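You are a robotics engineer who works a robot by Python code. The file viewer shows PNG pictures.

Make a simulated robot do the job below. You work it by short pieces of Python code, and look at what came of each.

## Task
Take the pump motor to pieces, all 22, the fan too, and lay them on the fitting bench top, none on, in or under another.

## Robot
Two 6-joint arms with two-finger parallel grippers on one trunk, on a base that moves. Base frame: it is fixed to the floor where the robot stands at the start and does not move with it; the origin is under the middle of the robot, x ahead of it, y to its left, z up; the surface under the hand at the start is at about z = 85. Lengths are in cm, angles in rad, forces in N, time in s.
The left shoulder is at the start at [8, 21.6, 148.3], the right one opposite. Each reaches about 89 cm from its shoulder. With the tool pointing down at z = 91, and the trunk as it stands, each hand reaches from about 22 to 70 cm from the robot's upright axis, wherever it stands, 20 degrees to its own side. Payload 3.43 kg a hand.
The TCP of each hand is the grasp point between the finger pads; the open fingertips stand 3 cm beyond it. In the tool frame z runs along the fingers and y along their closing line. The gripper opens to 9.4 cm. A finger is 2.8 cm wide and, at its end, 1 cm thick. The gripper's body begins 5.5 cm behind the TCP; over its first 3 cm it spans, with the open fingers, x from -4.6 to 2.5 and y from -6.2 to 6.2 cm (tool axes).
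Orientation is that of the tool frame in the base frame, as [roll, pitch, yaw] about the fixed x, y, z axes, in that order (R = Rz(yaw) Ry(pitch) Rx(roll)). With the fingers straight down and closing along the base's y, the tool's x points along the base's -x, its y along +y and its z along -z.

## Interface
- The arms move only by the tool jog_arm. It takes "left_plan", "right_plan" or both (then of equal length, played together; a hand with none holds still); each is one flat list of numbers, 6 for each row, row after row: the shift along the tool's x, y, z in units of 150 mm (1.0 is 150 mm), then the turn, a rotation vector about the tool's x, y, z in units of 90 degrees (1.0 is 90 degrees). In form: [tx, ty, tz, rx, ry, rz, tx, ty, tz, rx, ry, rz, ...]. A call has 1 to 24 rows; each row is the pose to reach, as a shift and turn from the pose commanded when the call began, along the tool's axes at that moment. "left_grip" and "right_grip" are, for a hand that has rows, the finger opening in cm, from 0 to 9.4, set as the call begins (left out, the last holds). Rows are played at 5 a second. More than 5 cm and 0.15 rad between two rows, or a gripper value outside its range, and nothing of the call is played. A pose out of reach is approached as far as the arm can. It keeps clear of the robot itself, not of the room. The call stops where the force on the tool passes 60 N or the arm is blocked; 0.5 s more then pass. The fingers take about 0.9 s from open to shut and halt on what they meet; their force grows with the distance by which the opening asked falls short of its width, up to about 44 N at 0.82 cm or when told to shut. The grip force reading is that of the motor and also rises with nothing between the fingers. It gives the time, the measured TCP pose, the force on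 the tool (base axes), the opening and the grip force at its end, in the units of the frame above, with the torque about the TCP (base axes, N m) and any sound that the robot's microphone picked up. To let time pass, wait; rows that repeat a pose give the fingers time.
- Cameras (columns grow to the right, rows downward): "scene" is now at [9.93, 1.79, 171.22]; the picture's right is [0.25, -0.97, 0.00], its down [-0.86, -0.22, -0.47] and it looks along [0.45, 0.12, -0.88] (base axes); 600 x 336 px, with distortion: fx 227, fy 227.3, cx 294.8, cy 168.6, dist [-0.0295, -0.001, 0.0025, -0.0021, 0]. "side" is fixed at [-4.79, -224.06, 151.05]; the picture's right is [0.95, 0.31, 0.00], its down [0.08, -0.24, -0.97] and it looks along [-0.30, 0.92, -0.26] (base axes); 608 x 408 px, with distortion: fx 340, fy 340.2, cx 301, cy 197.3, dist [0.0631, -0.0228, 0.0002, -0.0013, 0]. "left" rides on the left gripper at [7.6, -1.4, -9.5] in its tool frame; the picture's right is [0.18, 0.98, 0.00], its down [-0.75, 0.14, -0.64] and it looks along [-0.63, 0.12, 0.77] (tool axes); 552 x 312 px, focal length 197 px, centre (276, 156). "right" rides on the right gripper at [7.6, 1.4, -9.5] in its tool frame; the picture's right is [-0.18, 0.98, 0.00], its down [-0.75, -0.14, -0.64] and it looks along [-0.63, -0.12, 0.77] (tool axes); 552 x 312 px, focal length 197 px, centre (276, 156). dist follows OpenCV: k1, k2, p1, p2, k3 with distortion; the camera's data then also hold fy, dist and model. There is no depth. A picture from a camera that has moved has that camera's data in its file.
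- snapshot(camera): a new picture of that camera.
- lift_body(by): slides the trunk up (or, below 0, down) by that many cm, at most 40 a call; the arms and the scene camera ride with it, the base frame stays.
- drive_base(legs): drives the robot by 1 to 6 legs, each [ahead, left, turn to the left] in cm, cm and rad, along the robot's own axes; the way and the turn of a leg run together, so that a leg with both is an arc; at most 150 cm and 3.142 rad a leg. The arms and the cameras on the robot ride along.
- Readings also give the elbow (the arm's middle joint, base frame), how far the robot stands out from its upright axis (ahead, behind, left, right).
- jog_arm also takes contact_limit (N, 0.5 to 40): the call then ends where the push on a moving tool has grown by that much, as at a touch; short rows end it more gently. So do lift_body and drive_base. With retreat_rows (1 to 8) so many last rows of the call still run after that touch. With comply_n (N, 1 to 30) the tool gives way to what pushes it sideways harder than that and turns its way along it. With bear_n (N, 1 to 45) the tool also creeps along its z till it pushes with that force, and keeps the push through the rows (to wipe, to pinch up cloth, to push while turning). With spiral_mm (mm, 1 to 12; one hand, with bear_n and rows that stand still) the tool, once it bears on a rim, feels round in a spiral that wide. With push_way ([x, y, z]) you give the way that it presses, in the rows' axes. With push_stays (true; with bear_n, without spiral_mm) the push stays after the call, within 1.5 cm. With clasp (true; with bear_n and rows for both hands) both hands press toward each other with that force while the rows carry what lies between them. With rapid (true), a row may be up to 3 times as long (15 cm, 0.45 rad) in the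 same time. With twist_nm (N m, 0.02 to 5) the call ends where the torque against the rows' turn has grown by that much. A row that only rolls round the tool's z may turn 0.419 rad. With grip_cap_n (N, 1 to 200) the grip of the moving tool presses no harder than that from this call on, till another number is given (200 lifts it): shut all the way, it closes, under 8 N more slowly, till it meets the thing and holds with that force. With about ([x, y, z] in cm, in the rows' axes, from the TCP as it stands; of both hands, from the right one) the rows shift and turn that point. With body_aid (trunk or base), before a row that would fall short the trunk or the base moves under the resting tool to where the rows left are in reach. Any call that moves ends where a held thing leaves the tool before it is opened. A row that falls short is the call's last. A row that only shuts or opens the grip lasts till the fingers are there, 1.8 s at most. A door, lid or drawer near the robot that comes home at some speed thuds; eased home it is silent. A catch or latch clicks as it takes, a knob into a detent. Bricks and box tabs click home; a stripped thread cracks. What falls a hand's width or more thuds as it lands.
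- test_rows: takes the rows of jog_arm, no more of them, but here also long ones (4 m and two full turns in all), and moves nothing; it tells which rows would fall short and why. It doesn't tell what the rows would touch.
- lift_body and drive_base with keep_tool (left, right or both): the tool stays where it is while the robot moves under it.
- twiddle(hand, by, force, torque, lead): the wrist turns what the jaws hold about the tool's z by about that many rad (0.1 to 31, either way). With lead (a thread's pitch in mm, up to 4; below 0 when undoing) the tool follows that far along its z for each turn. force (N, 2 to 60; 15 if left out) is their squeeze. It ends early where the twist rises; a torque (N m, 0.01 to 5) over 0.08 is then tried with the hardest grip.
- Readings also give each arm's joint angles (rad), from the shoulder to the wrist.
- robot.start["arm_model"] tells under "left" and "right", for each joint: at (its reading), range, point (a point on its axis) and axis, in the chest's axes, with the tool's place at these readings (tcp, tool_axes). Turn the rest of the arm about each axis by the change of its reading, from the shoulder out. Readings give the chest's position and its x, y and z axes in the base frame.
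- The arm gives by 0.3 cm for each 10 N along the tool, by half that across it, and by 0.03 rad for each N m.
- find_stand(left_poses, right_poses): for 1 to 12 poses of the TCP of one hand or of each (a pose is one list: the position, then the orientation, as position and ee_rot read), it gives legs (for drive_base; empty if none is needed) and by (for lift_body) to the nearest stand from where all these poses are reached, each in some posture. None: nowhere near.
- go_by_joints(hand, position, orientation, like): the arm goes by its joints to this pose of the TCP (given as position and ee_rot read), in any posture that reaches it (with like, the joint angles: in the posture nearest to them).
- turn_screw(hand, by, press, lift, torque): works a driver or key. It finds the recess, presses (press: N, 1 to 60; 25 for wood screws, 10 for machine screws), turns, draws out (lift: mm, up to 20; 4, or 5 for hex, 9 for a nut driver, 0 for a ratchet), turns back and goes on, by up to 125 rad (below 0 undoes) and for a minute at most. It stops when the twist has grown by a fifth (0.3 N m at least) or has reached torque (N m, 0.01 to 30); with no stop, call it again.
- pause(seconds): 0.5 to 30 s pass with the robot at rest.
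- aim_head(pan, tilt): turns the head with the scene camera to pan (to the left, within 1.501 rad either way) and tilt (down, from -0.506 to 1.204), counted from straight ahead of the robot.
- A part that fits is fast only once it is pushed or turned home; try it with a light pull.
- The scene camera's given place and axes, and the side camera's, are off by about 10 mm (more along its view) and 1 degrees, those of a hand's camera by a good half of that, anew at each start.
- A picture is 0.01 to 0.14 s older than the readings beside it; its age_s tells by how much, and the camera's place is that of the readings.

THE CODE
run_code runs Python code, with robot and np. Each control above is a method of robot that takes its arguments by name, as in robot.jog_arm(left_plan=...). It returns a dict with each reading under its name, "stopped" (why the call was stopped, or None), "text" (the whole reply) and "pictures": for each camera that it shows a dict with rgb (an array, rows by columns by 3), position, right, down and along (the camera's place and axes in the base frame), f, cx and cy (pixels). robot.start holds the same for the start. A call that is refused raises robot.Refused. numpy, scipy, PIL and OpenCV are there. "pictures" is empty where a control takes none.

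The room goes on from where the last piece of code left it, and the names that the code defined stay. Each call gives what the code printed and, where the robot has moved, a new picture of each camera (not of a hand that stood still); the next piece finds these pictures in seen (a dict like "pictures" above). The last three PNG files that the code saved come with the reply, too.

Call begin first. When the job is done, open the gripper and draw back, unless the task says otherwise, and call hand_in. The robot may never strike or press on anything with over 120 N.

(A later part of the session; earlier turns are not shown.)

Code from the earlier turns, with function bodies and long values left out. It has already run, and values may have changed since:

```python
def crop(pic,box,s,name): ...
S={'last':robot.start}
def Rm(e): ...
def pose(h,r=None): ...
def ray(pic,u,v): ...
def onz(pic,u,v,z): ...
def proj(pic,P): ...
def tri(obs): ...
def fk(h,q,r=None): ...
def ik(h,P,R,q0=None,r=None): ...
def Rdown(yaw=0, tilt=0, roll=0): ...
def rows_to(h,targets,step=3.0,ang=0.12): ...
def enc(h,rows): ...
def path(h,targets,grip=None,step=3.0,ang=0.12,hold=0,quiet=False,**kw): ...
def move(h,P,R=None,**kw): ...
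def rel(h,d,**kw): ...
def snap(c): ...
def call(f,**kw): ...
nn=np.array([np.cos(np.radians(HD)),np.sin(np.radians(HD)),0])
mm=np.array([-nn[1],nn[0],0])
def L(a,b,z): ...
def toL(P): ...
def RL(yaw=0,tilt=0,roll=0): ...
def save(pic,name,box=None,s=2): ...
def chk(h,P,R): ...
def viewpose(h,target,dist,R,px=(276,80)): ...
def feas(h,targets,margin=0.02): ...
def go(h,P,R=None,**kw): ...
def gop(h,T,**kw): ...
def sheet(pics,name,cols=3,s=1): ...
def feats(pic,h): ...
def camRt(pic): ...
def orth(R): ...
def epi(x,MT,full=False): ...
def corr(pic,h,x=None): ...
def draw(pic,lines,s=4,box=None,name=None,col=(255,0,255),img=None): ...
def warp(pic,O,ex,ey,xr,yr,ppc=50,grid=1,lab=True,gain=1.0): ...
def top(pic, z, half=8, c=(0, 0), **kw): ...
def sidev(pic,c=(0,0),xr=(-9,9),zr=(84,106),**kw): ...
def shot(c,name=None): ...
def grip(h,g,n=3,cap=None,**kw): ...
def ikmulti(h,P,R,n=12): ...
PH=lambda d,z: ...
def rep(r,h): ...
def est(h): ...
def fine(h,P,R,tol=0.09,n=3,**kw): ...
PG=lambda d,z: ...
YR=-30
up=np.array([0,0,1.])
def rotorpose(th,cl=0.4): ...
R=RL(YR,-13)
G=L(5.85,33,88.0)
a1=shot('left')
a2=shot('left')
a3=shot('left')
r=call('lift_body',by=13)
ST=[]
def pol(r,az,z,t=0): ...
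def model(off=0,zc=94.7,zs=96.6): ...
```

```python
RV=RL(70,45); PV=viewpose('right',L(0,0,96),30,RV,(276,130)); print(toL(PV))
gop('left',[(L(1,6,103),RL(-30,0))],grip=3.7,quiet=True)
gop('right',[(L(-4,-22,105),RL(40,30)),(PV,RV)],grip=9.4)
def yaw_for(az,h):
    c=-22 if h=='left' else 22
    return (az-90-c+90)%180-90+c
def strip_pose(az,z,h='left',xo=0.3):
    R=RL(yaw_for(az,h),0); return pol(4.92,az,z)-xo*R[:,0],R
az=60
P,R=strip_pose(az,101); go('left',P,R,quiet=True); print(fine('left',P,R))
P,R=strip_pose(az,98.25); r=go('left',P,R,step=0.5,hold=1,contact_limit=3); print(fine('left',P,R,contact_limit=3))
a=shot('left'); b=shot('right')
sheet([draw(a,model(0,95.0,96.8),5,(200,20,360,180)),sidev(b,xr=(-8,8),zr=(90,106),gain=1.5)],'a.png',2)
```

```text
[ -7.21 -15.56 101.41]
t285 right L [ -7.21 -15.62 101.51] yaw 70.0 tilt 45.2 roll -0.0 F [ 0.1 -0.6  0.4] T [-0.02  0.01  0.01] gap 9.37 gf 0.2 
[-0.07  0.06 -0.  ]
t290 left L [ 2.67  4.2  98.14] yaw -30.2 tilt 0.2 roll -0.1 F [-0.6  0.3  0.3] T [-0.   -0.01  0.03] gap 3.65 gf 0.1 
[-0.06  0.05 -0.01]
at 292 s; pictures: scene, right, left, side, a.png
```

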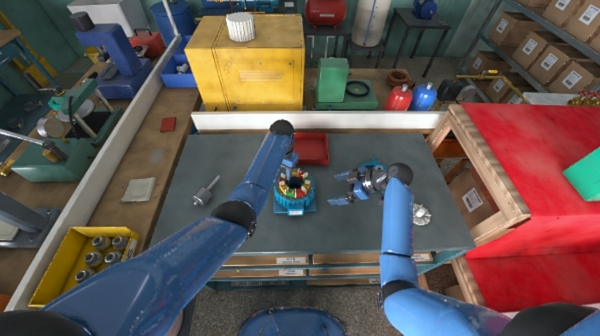

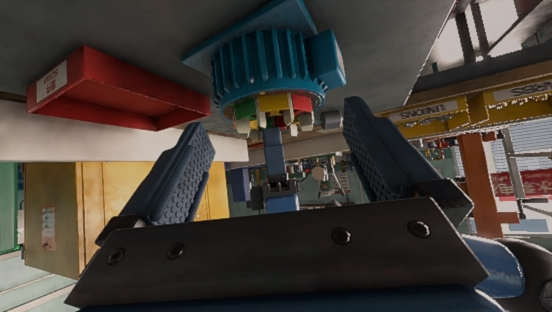

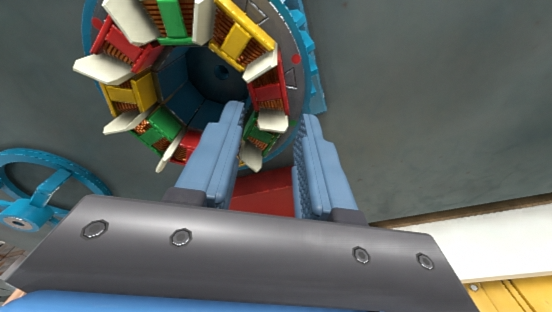

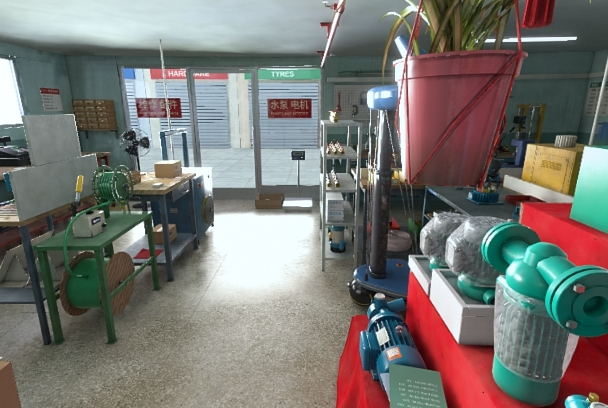

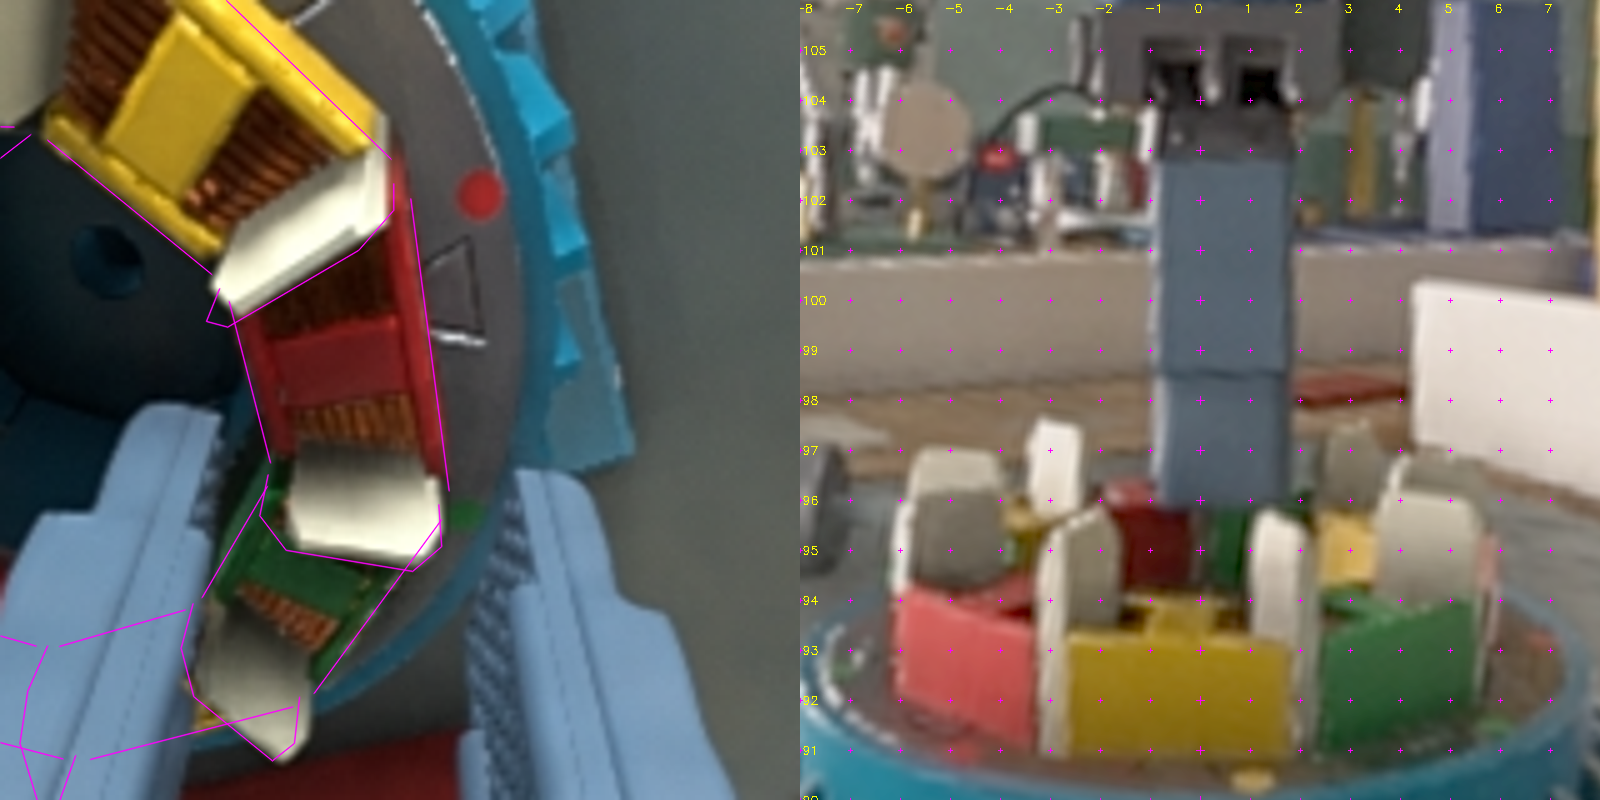

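```python
RS=5.03
def strip_pose(az,z,h='left',xo=0.3):
    R=RL(yaw_for(az,h),0); return pol(RS,az,z)-xo*R[:,0],R
P,R=strip_pose(az,98.15); print(fine('left',P,R,tol=0.06,contact_limit=3))
r=grip('left',0,n=6,cap=25)
for i in range(4):
    r=rel('left',[0,0,0.3],step=0.15,hold=3,contact_limit=10)
    if r['stopped'] or 'pop' in r['text']: break
a=shot('left'); b=shot('right')
sheet([draw(a,model(0,95.0,96.8),5,(200,20,360,180)),sidev(b,xr=(-8,8),zr=(90,106),gain=1.5)],'a.png',2)
```

```text
[-0.01  0.01  0.03]
t296 left L [ 2.83  4.15 98.1 ] yaw -29.9 tilt -0.2 roll -0.3 F [-0.  -0.1  0.2] T [0.   0.01 0.04] gap 1.77 gf 25.7 
t298 left L [ 2.83  4.11 98.3 ] yaw -29.9 tilt -0.1 roll -0.3 F [-0.4 -0.1 -0.4] T [ 0.06 -0.01 -0.02] gap 1.77 gf 25.8 
t299 left L [ 2.7   4.09 98.74] yaw -30.0 tilt -0.2 roll -0.3 F [ 0.1  0.3 -0.1] T [0.02 0.   0.  ] gap 1.77 gf 26.2 
t300 left L [ 2.81  4.3  98.99] yaw -30.0 tilt -0.2 roll -0.3 F [-0.2  0.2  0. ] T [-0.04 -0.01  0.01] gap 1.77 gf 26.2 
t301 left L [ 2.85  4.04 99.24] yaw -30.0 tilt -0.2 roll -0.3 F [-0.4 -0.  -0.1] T [ 0.01  0.05 -0.04] gap 1.77 gf 26.1
at 301 s; pictures: scene, left, side, a.png
```

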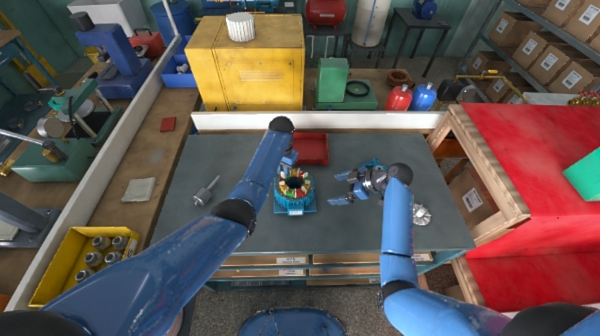

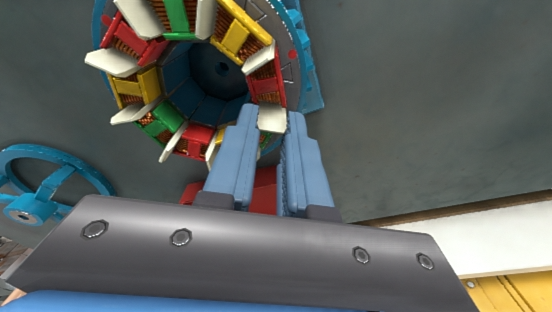

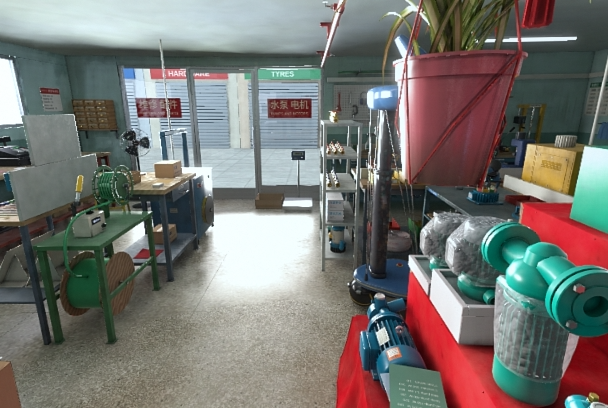

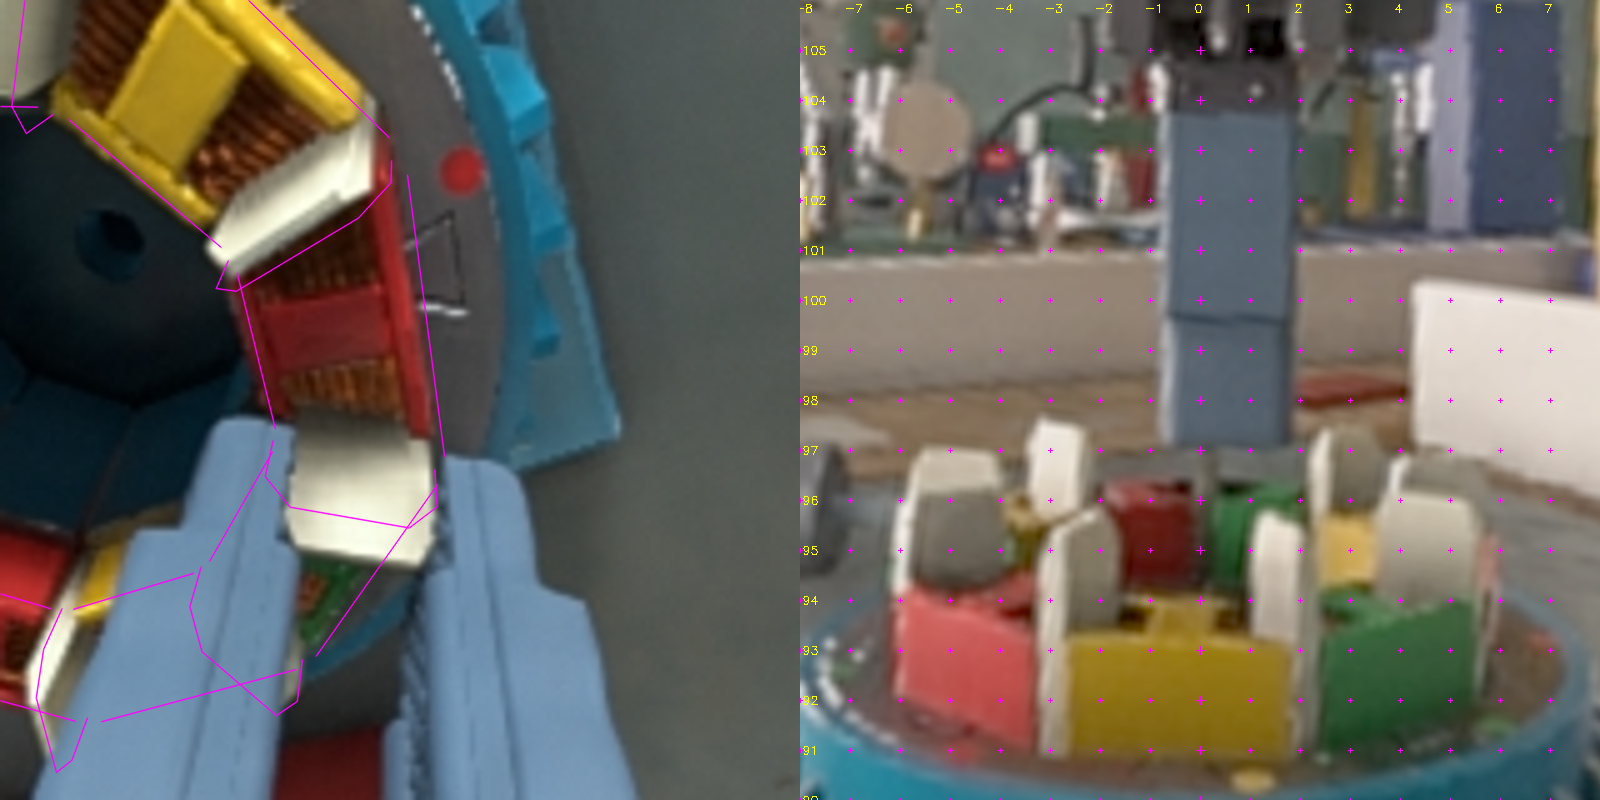

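```python
P,R=strip_pose(az,109.8); r=go('left',P,R,step=0.5,hold=1,contact_limit=4)
a=shot('left'); b=shot('right'); c=toL(pol(RS,az,0))[:2]
sheet([draw(a,[],4,(180,0,380,200)),sidev(b,c=c,xr=(-8,8),zr=(93,109),gain=1.5)],'a.png',2)
```

```text
t306 left L [  2.75   4.39 109.86] yaw -29.8 tilt 0.3 roll -0.1 F [ 0.4 -0.3  0.7] T [-0.03  0.01 -0.01] gap 1.77 gf 25.8
at 306 s; pictures: scene, left, side, a.png
```

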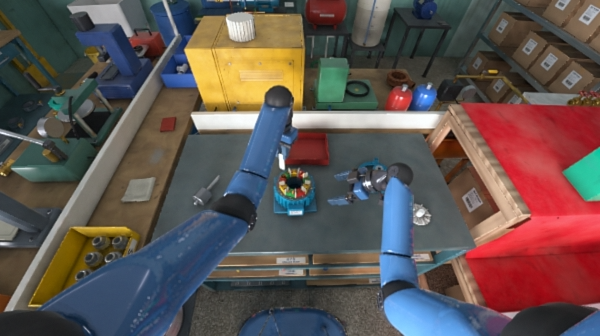

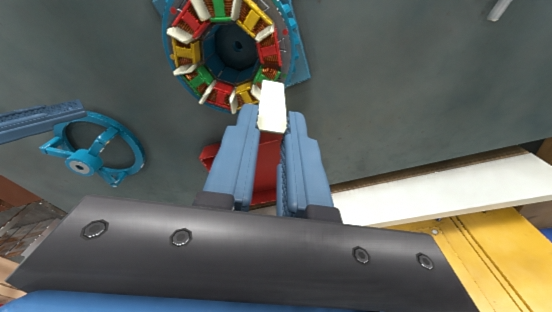

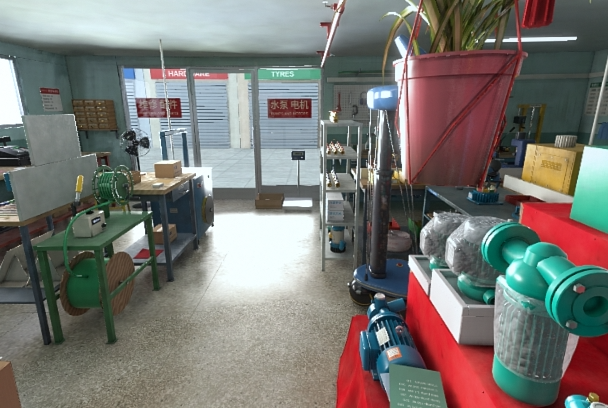

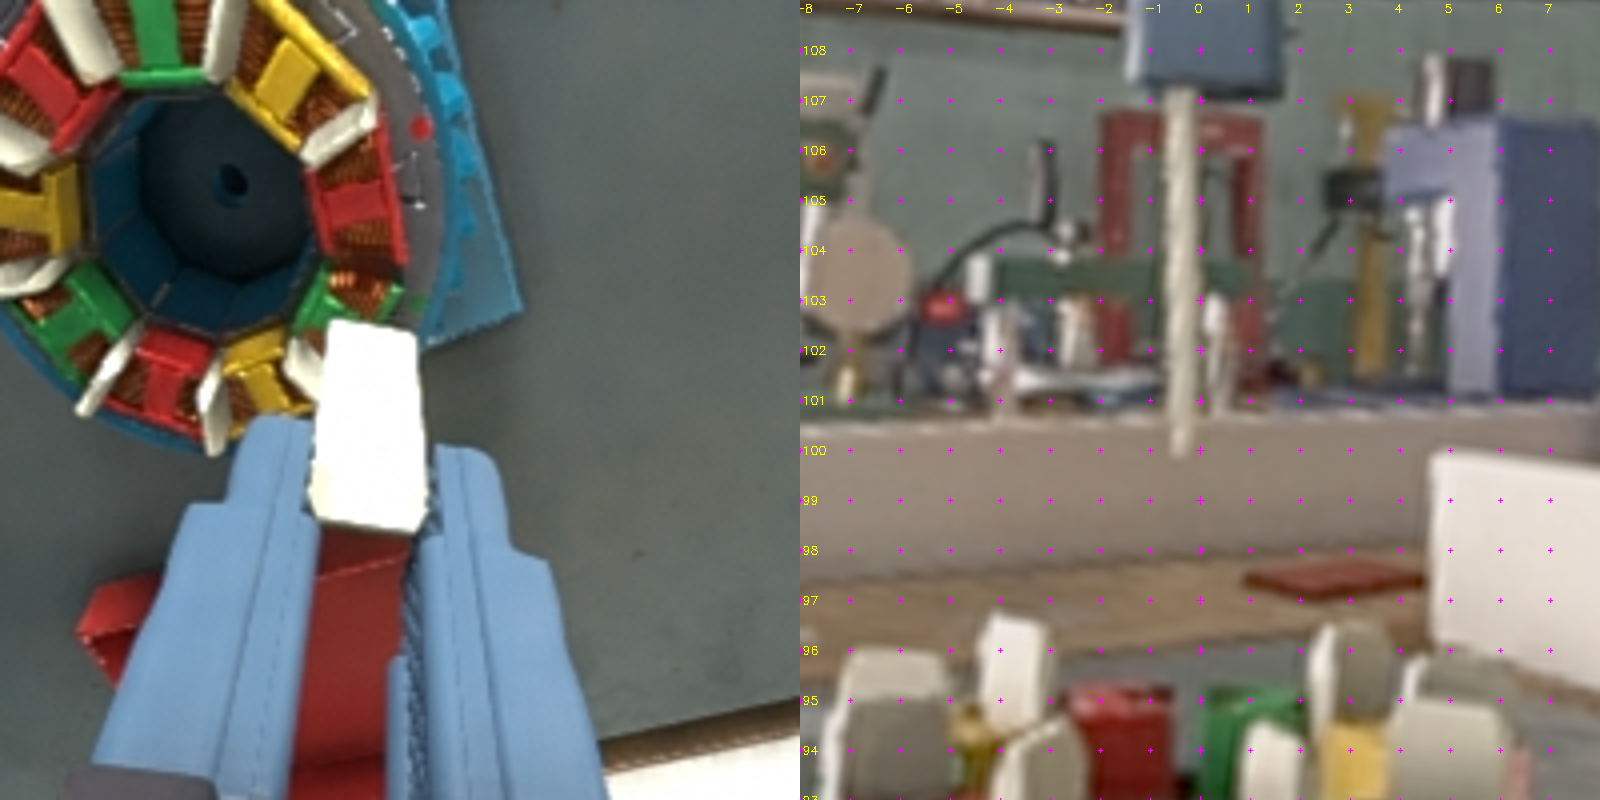

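```python
ZB=85.05
def lay_poses(aq,b,yaw=0):
    f=np.cos(np.radians(yaw))*nn+np.sin(np.radians(yaw))*mm
    F=L(aq,b,ZB+0.25)+7.6*f; out=[]
    for al,th in zip(np.linspace(50,82.5,8),np.linspace(50,30,8)):
        R=RL(yaw,th); t=np.radians(al); Q=F-7.65*(np.sin(t)*f-np.cos(t)*up)
        out.append((Q-R@np.array([0.3,0,2.35]),R))
    return out
SP=[(aq,b) for aq in (8,-3.5,-15) for b in (16,20.3,24.6)]
r=call('lift_body',by=2); print(r['trunk travel left (down, up)'])
for s_ in SP: 
    lp=lay_poses(*s_); print(s_,[np.round(ik('left',*lp[i])[0],2).tolist() for i in (0,-1)],[round(ik('left',*lp[i])[1],2) for i in (0,-1)])
lp=lay_poses(*SP[0]); print([toL(x[0]) for x in lp])
r=gop('left',[(L(4,14,109),RL(-10,20)),(lp[0][0]+6*up,lp[0][1]),(lp[0][0]+1.0*up,lp[0][1])],hold=1)
print(fine('left',lp[0][0]+0.4*up,lp[0][1]))
a=shot('left'); save(a,'a.png',(150,0,400,200),4)
```

```text
[-81.7, 2.3]
(8, 16) [[-0.14, 0.31, 0.0, 1.07, -0.23, -0.52, 0.29], [-0.12, 0.46, 0.0, 0.87, -0.09, -0.81, 0.18]] [np.float64(0.0), np.float64(0.0)]
(8, 20.3) [[-0.04, 0.29, 0.0, 1.1, -0.08, -0.52, 0.1], [-0.04, 0.44, 0.0, 0.9, -0.03, -0.82, 0.06]] [np.float64(0.0), np.float64(0.0)]
(8, 24.6) [[0.06, 0.29, 0.0, 1.1, 0.07, -0.52, -0.09], [0.05, 0.44, 0.0, 0.9, 0.03, -0.82, -0.06]] [np.float64(0.0), np.float64(0.0)]
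(-3.5, 16) [[-0.19, -0.04, 0.0, 1.51, -0.26, -0.63, 0.34], [-0.16, 0.08, 0.0, 1.41, -0.1, -0.98, 0.21]] [np.float64(0.0), np.float64(0.0)]
(-3.5, 20.3) [[-0.06, -0.05, 0.0, 1.53, -0.09, -0.61, 0.12], [-0.05, 0.06, 0.0, 1.43, -0.04, -0.97, 0.07]] [np.float64(0.0), np.float64(0.0)]
(-3.5, 24.6) [[0.07, -0.05, 0.0, 1.53, 0.08, -0.61, -0.11], [0.06, 0.06, 0.0, 1.43, 0.03, -0.97, -0.07]] [np.float64(0.0), np.float64(0.0)]
(-15, 16) [[-0.29, -0.34, 0.0, 1.78, -0.39, -0.63, 0.51], [-0.24, -0.23, 0.0, 1.73, -0.15, -1.0, 0.3]] [np.float64(0.0), np.float64(0.0)]
(-15, 20.3) [[-0.1, -0.36, 0.0, 1.8, -0.15, -0.57, 0.19], [-0.08, -0.25, 0.0, 1.75, -0.05, -0.98, 0.11]] [np.float64(0.0), np.float64(0.0)]
(-15, 24.6) [[0.1, -0.36, 0.0, 1.8, 0.13, -0.57, -0.17], [0.09, -0.25, 0.0, 1.75, 0.05, -0.98, -0.09]] [np.float64(0.0), np.float64(0.0)]
[array([ 8.13, 16.  , 91.96]), array([ 7.84, 16.  , 91.55]), array([ 7.6, 16. , 91.1]), array([ 7.4 , 16.  , 90.62]), array([ 7.25, 16.  , 90.12]), array([ 7.15, 16.  , 89.59]), array([ 7.1 , 16.  , 89.05]), array([ 7.1 , 16.  , 88.48])]
t310 left L [ 8.17 16.03 93.17] yaw -0.7 tilt 50.0 roll 0.7 F [ 0.8 -0.4  0.3] T [0.01 0.05 0.  ] gap 1.77 gf 25.7 
[-0.08 -0.07 -0.01]
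at 312 s; pictures: scene, right, left, side, a.png
```

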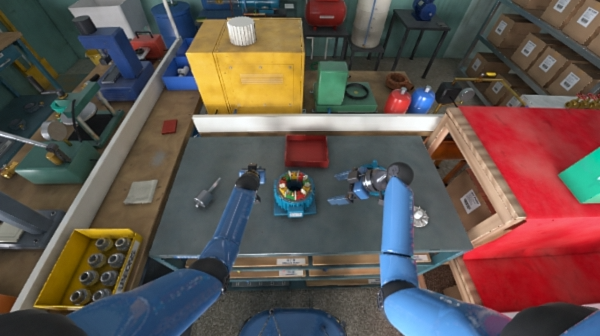

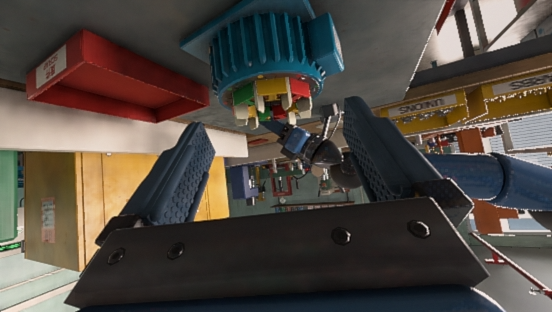

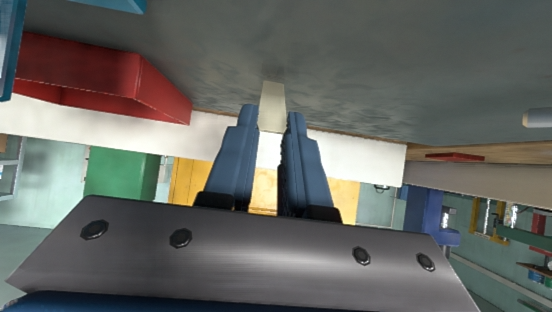

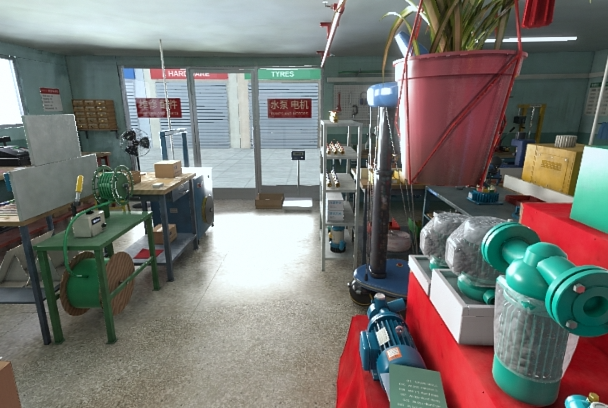

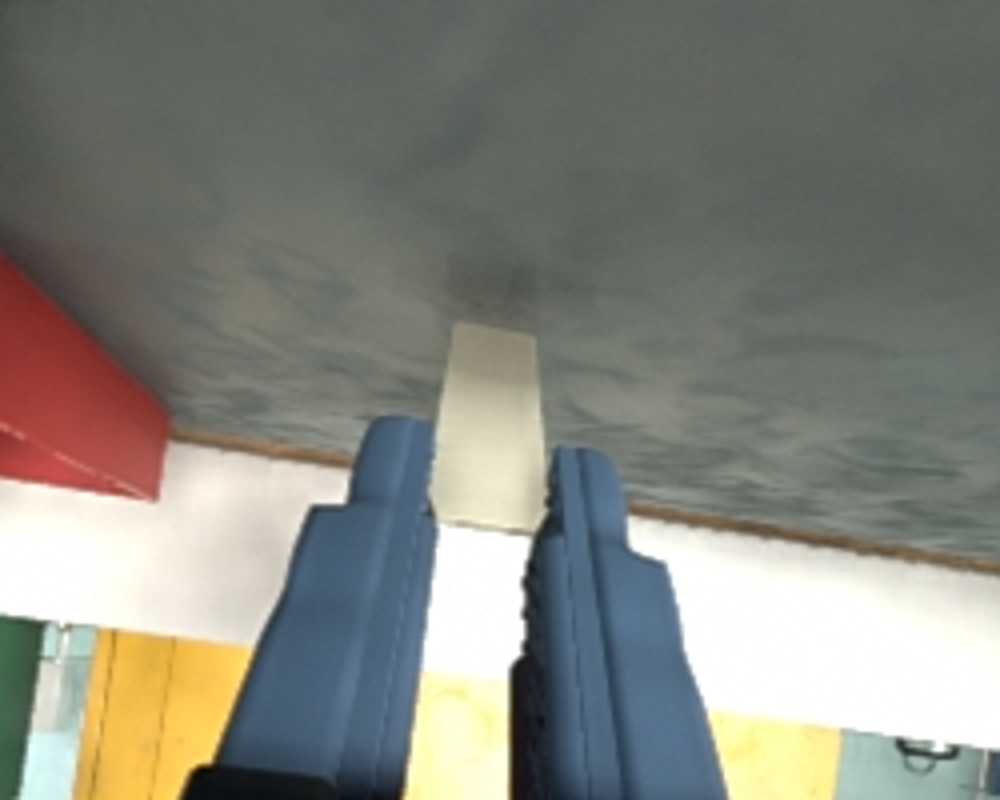

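```python
grip('left',0,n=3,cap=6)
r=gop('left',lp[:4],step=0.4,ang=0.04,hold=1,contact_limit=6); a1=shot('left')
if not r['stopped']:
    r=gop('left',lp[4:],step=0.4,ang=0.04,hold=2,contact_limit=6)
a2=shot('left')
sheet([draw(x_,[],4,(180,20,380,220)) for x_ in (a1,a2)],'a.png',2)
```

```text
t312 left L [ 8.26 16.08 92.33] yaw -0.6 tilt 49.9 roll 0.4 F [ 0.1  0.1 -0.2] T [-0.02 -0.01 -0.01] gap 1.81 gf 6.2 
t314 left L [ 7.28 15.92 90.61] yaw 0.2 tilt 41.5 roll 0.0 F [ 0.8 -0.4 -0.5] T [-0.01 -0.05 -0.03] gap 1.85 gf 7.5 
t316 left L [ 6.96 16.09 88.51] yaw -0.1 tilt 29.7 roll 0.1 F [0.4 0.1 0.5] T [ 0.   -0.05 -0.01] gap 1.84 gf 6.7
at 316 s; pictures: scene, left, side, a.png
```

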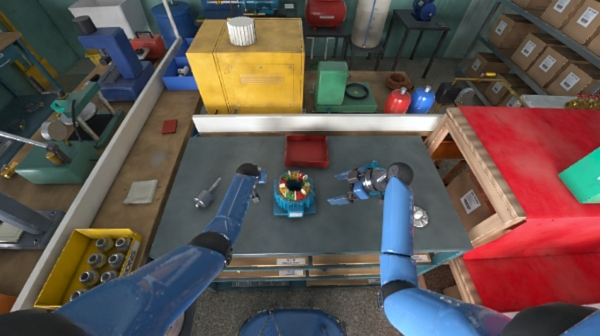

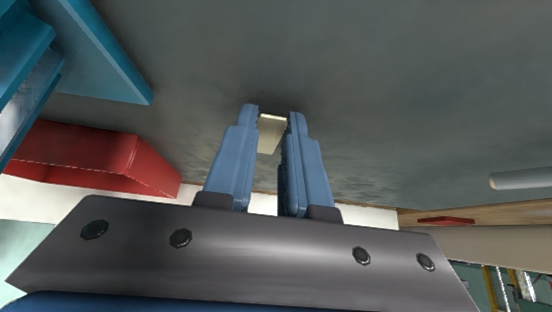

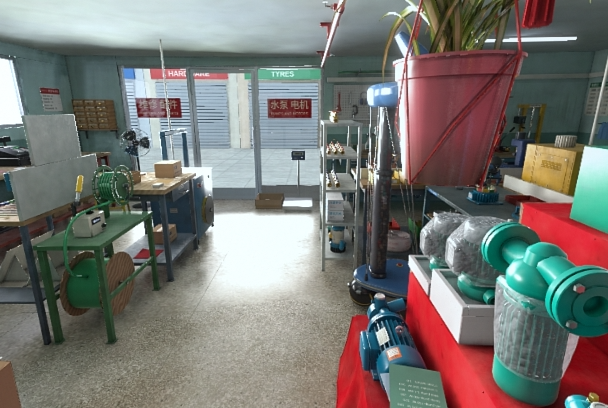

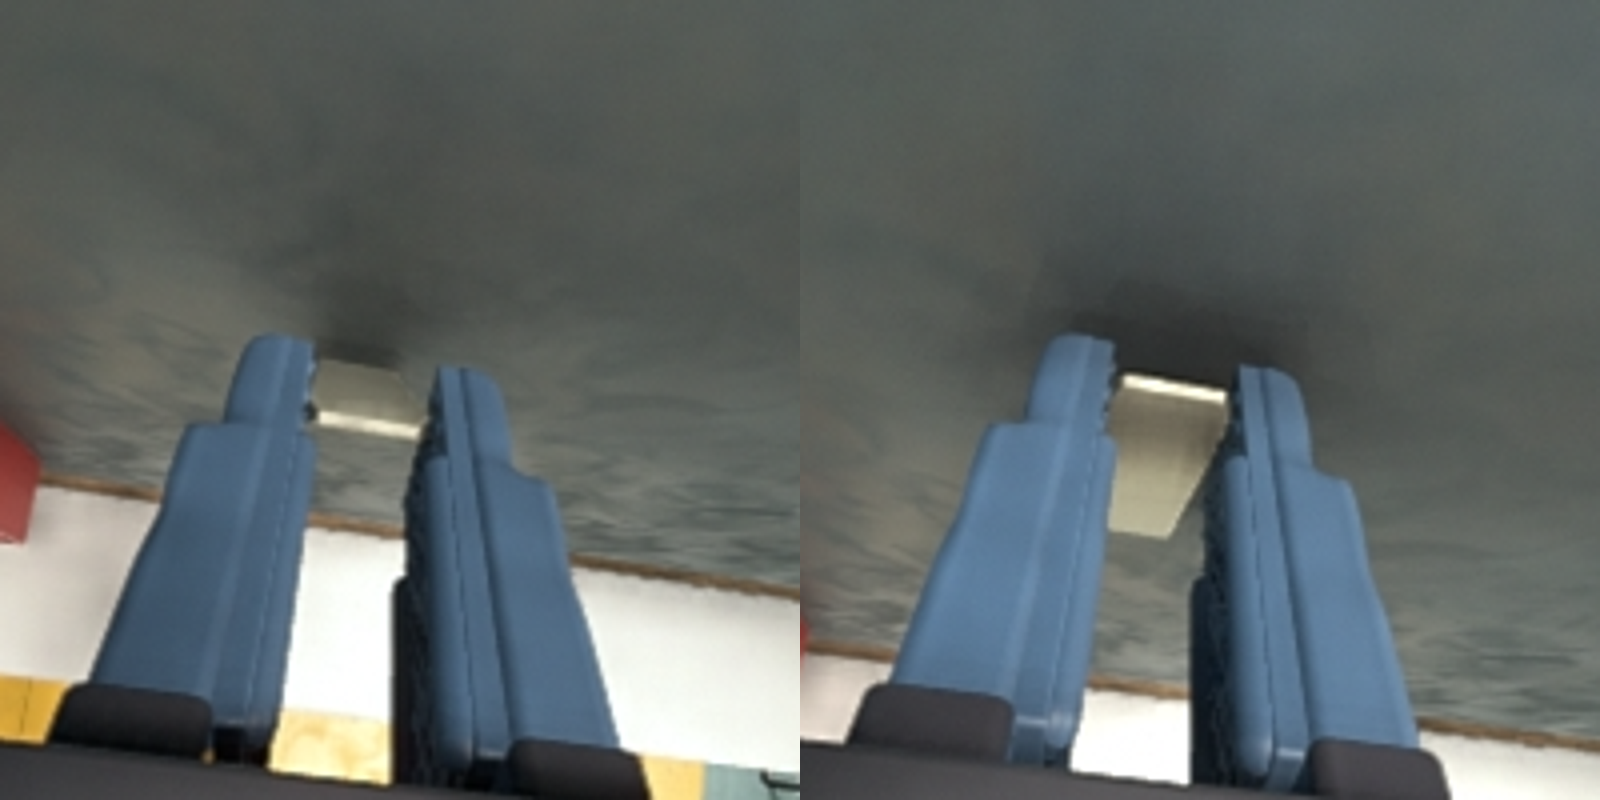

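```python
def release_strip(h='left'):
    grip(h,3.2,n=3)
    P,R=pose(h); r=move(h,P+3*up,R,step=1.5,quiet=True)
    r=move(h,P+7*up+2*nn,RL(0,12),quiet=True,hold=1)
    return shot(h)
def pick_strip(az,h='left'):
    P,R=strip_pose(az,101.5)
    Pc=pose(h)[0]
    T=[(np.r_[Pc[:2],max(Pc[2],101.5)],RL(0,12)),(P+1.0*up,R),(P,R)]
    gop(h,T,grip=3.6,quiet=True); fine(h,P,R,tol=0.15)
    P,R=strip_pose(az,98.2); r=go(h,P,R,step=0.5,hold=1,contact_limit=3,quiet=True)
    if r['stopped']: raise RuntimeError('touch on the way down')
    print('err',fine(h,P,R,contact_limit=3))
    a=shot(h)
    r=grip(h,0,n=6,cap=22)
    if not 1.6<r[h+'_finger_gap']<2.1: raise RuntimeError('gap')
    P1=pose(h)[0]
    r=move(h,np.r_[P[:2],101],R,step=0.4,contact_limit=5,quiet=True)
    if r['stopped']: raise RuntimeError('tight')
    r=go(h,np.r_[P[:2],107.7],R,step=0.5,contact_limit=5,hold=1)
    if r['stopped']: raise RuntimeError('tight')
    return a,shot(h)
def lay_strip(spot,h='left'):
    lp=lay_poses(*spot)
    gop(h,[(L(max(spot[0],-4),spot[1]-2,107.7),RL(0,20)),(lp[0][0]+6*up,lp[0][1]),(lp[0][0]+1.0*up,lp[0][1])],hold=1,quiet=True)
    fine(h,lp[0][0]+0.4*up,lp[0][1],tol=0.15)
    r=robot.jog_arm(**{h+'_plan':[0.]*18,h+'_grip':0.},grip_cap_n=6); S['last']=r
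    r=gop(h,lp[:4],step=0.4,ang=0.04,contact_limit=6,quiet=True)
    if r['stopped']: raise RuntimeError('lay1')
    r=gop(h,lp[4:],step=0.4,ang=0.04,hold=1,contact_limit=5)
    if r['stopped'] and pose(h)[0][2]>89: raise RuntimeError('lay2')
    return release_strip(h)
d1=release_strip()
a,b=pick_strip(20)
d2=lay_strip(SP[1])
sheet([d1,a,b,d2],'a.png',2,1.5)
```

```text
t318 left L [ 6.97 16.1  88.47] yaw -0.1 tilt 29.7 roll 0.1 F [ 0.1 -0.2  0.3] T [ 0.02 -0.04  0.01] gap 3.25 gf 0.0 
err [ 0.04 -0.03 -0.04]
t328 left L [ 4.71  1.41 98.28] yaw -69.8 tilt -0.2 roll 0.1 F [-0.2 -0.   0. ] T [-0.02 -0.02 -0.02] gap 1.77 gf 20.4 
t334 left L [  4.87   1.53 107.82] yaw -70.3 tilt -0.1 roll -0.1 F [-0.  -0.8  0.1] T [0.03 0.03 0.01] gap 1.77 gf 20.4 
t344 left L [ 7.13 20.38 88.61] yaw -0.1 tilt 30.1 roll 0.1 F [-0.1  0.6  0.8] T [-0.   -0.05  0.01] gap 1.88 gf 7.3 
t345 left L [ 7.02 20.37 88.38] yaw -0.0 tilt 29.9 roll 0.1 F [ 0.1 -0.   0.1] T [ 0.01 -0.01 -0.03] gap 3.26 gf 0.1
at 347 s; pictures: scene, left, side, a.png
```

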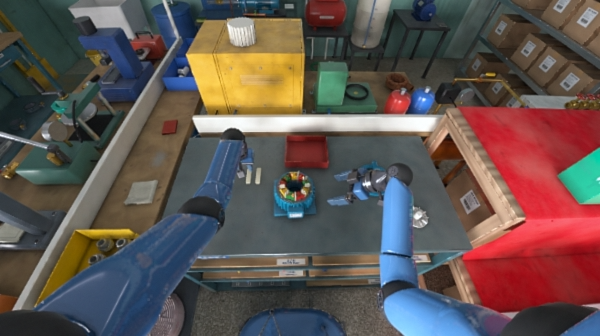

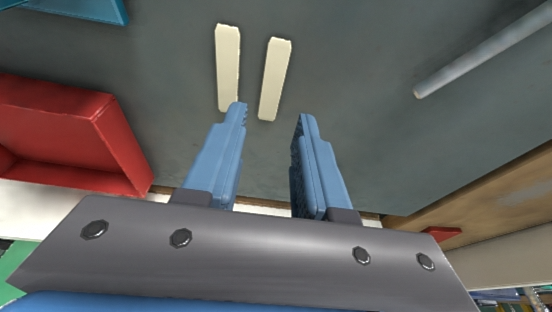

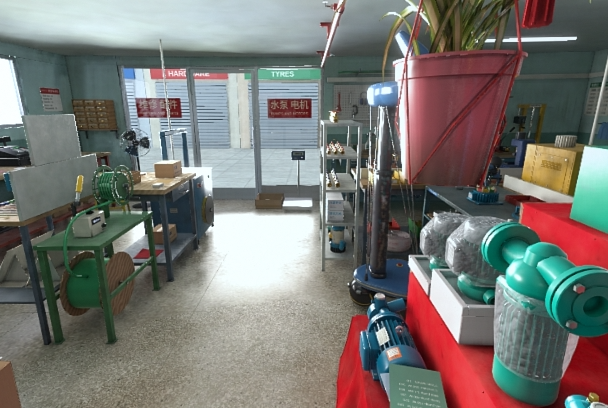

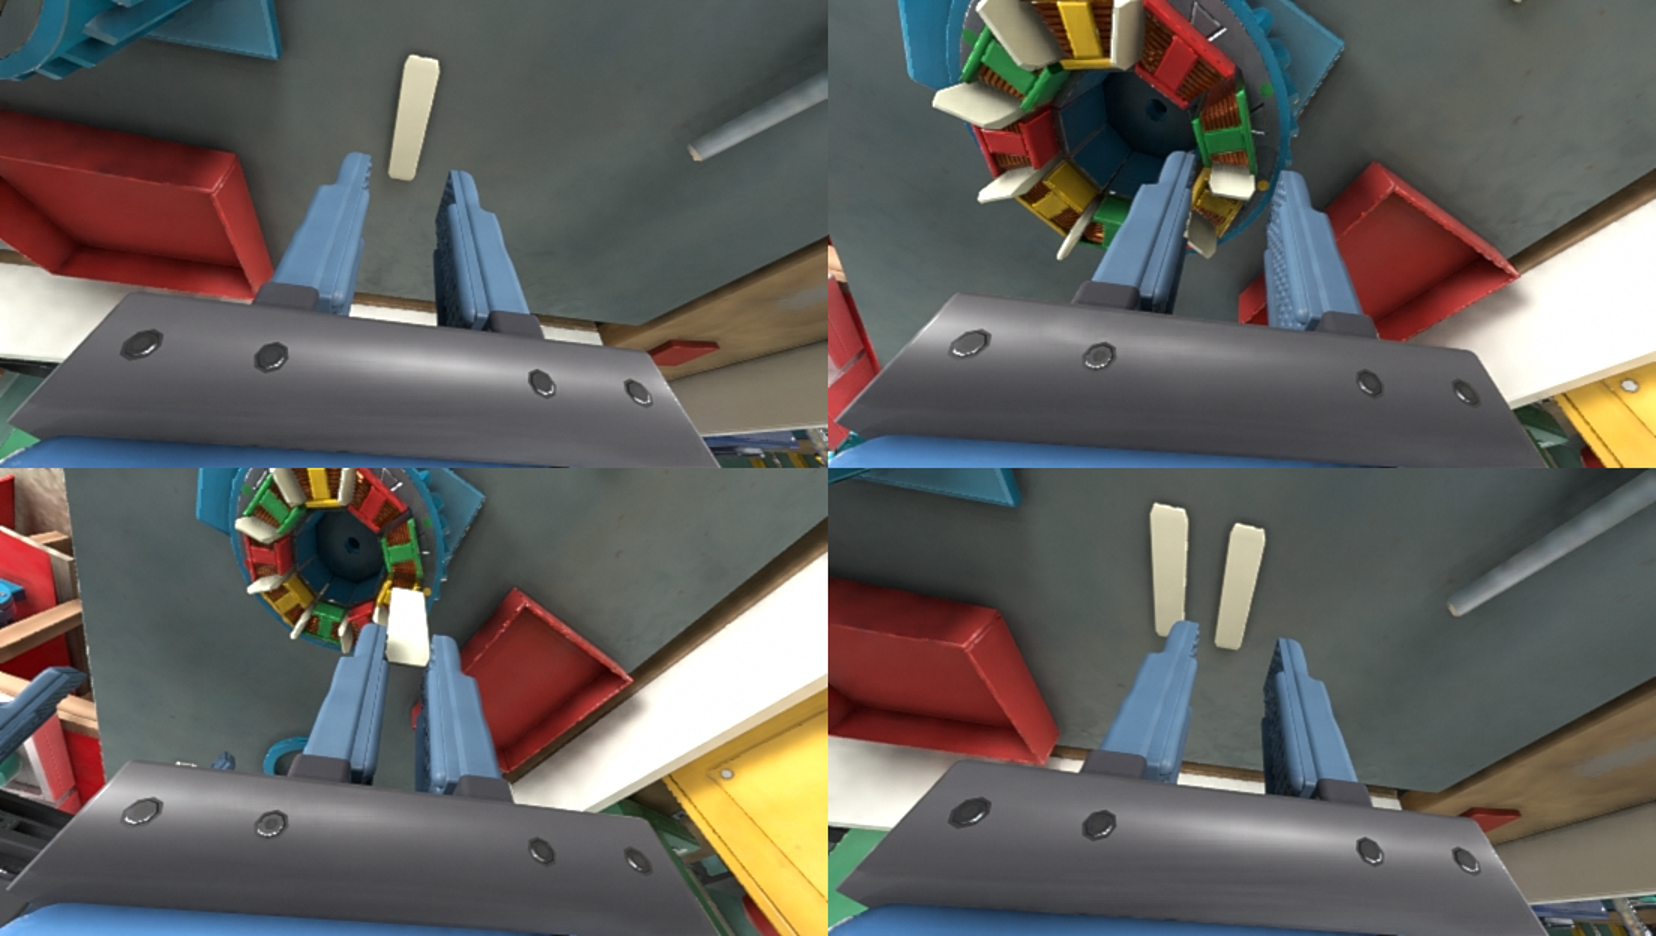

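```python
go('right',L(-8,-27,103),RL(60,40),quiet=True)
out=[]
for az,sp in [(100,2),(140,3)]:
    a,b=pick_strip(az); d=lay_strip(SP[sp]); out+=[a,d]
sheet(out,'a.png',2,1.5)
```

```text
err [-0.03 -0.01 -0.06]
t358 left L [-0.54  4.98 98.33] yaw 10.4 tilt 0.1 roll -0.3 F [-0.1  0.1 -0.3] T [ 0.02 -0.02  0.01] gap 1.79 gf 20.1 
t363 left L [ -0.51   4.94 107.72] yaw 9.8 tilt 0.1 roll 0.2 F [-0.6  0.5  0.8] T [-0.    0.03  0.02] gap 1.79 gf 20.0 
t372 left L [ 7.19 24.62 88.54] yaw -0.3 tilt 30.1 roll -0.1 F [0.6 0.2 1. ] T [-0.   -0.07  0.02] gap 1.85 gf 6.7 
t373 left L [ 7.21 24.62 88.5 ] yaw -0.3 tilt 30.1 roll -0.1 F [-0.1  0.1  0.3] T [-0.01  0.01 -0.02] gap 3.13 gf 0.1 
err [-0.02 -0.04  0.01]
t383 left L [-3.6   3.48 98.25] yaw 49.9 tilt -0.0 roll 0.0 F [0.  0.2 0.6] T [ 0.03  0.02 -0.01] gap 1.8 gf 20.5 
t388 left L [ -3.68   3.55 107.62] yaw 49.9 tilt -0.0 roll 0.0 F [ 0.1 -0.  -0.4] T [-0.04  0.02  0.02] gap 1.8 gf 21.1 
t397 left L [-4.41 15.96 88.44] yaw 0.2 tilt 29.7 roll 0.3 F [-0.   0.3  0.1] T [-0.01 -0.06  0.  ] gap 1.87 gf 7.3 
t398 left L [-4.45 16.06 88.48] yaw 0.2 tilt 30.0 roll 0.3 F [0.1 0.  0.2] T [-0.02 -0.    0.01] gap 3.16 gf 0.0
at 400 s; pictures: scene, right, left, side, a.png
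```

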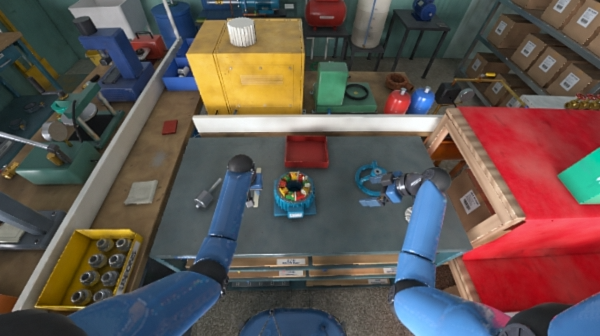

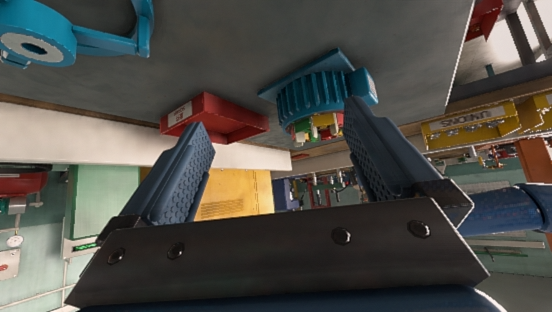

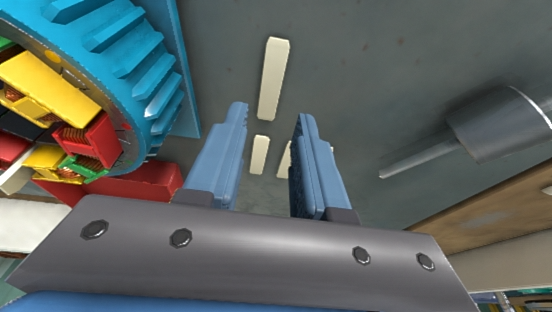

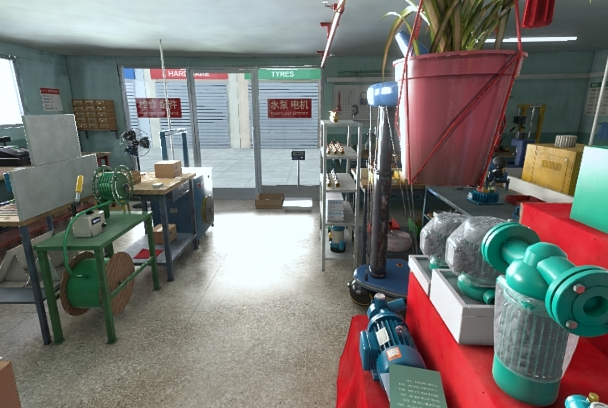

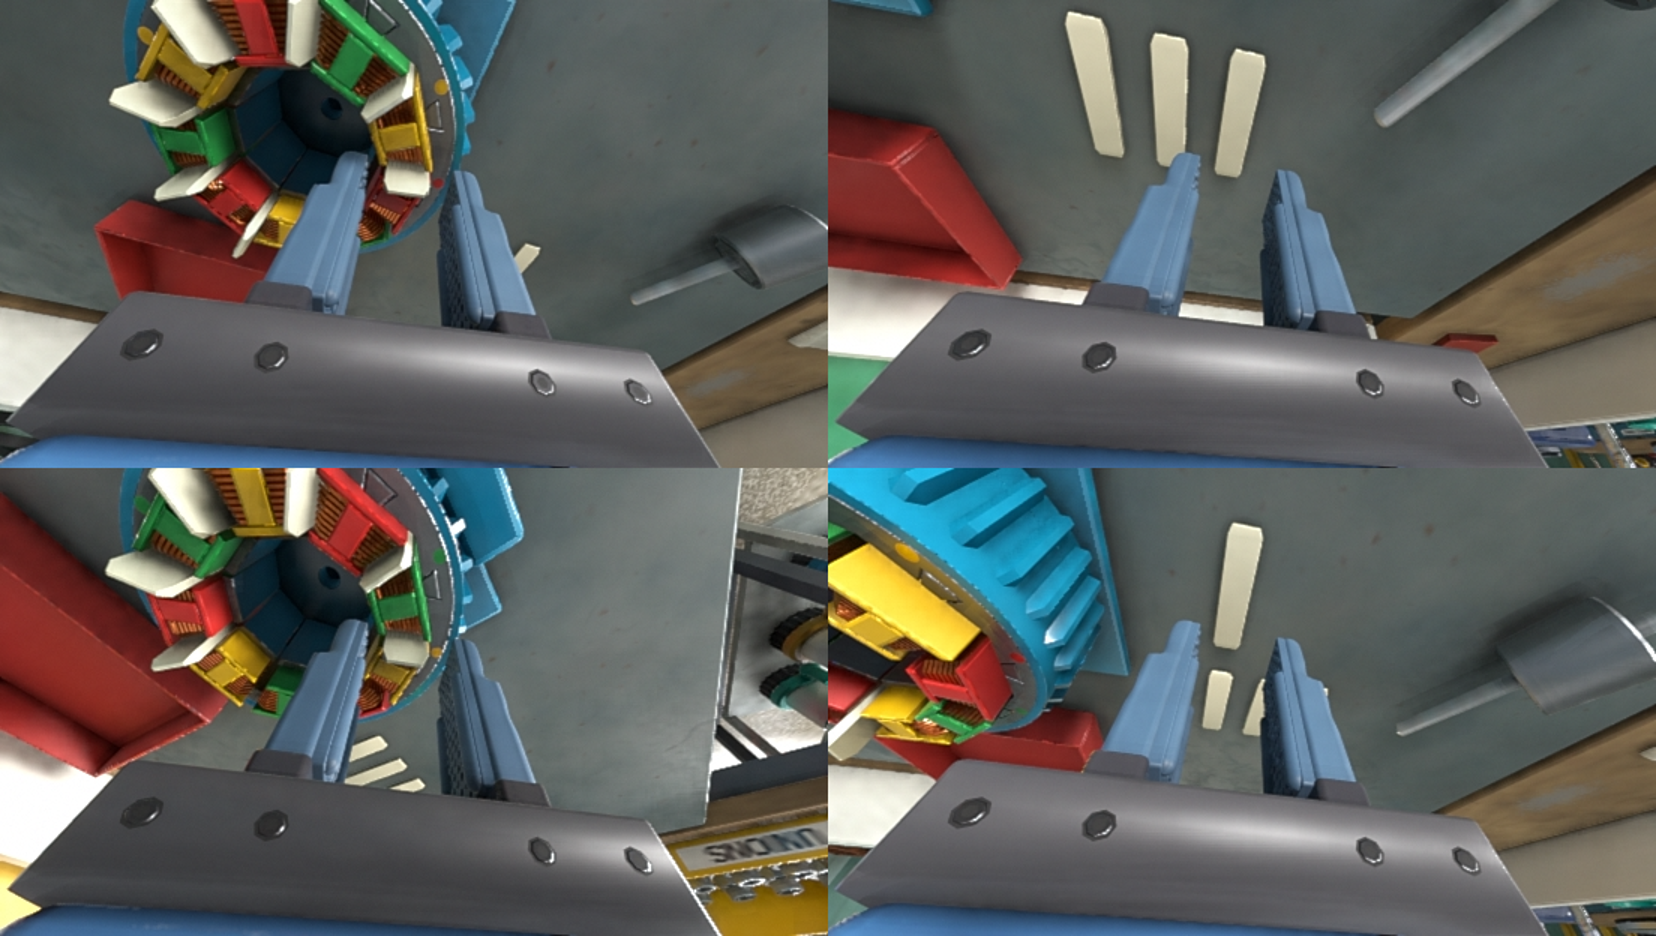

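```python
out=[]
for az,sp in [(180,4),(220,5)]:
    a,b=pick_strip(az); d=lay_strip(SP[sp]); out+=[a,d]
sheet(out,'a.png',2,1.5)
```

```text
err [ 0.05 -0.06 -0.03]
t410 left L [-5.14 -0.15 98.26] yaw -90.4 tilt -0.1 roll -0.2 F [0.1 0.1 0.6] T [0.02 0.   0.06] gap 1.82 gf 20.4 
t415 left L [ -4.95  -0.1  107.77] yaw -89.9 tilt 0.4 roll -0.1 F [-0.1  0.2  0.6] T [ 0.04  0.01 -0.01] gap 1.8 gf 20.6 
t425 left L [-4.45 20.11 88.78] yaw -0.1 tilt 30.3 roll 0.1 F [-0.3 -0.   0.4] T [ 0.01 -0.03  0.01] gap 1.83 gf 7.2 
t426 left L [-4.47 20.12 88.74] yaw -0.1 tilt 30.3 roll 0.1 F [0.  0.1 0.3] T [-0.01  0.   -0.01] gap 3.13 gf 0.0 
err [ 0.15  0.1  -0.02]
t439 left L [-3.72 -3.54 98.32] yaw -49.8 tilt 0.4 roll 0.0 F [-0.2  0.1  0.3] T [-0.04  0.02  0.02] gap 1.78 gf 20.4 
t444 left L [ -3.57  -3.33 107.74] yaw -50.4 tilt -0.4 roll -0.1 F [ 0.1 -0.9  0.7] T [0.02 0.02 0.01] gap 1.78 gf 19.6 
t454 left L [-4.39 24.73 88.67] yaw -0.1 tilt 29.9 roll -0.1 F [-0.9  1.   0.8] T [-0.02 -0.04  0.05] gap 1.86 gf 7.1 
t455 left L [-4.35 24.72 88.65] yaw -0.1 tilt 29.7 roll 0.0 F [-0.1  0.3 -0.1] T [0.02 0.04 0.  ] gap 3.16 gf 0.1
at 457 s; pictures: scene, left, side, a.png
```

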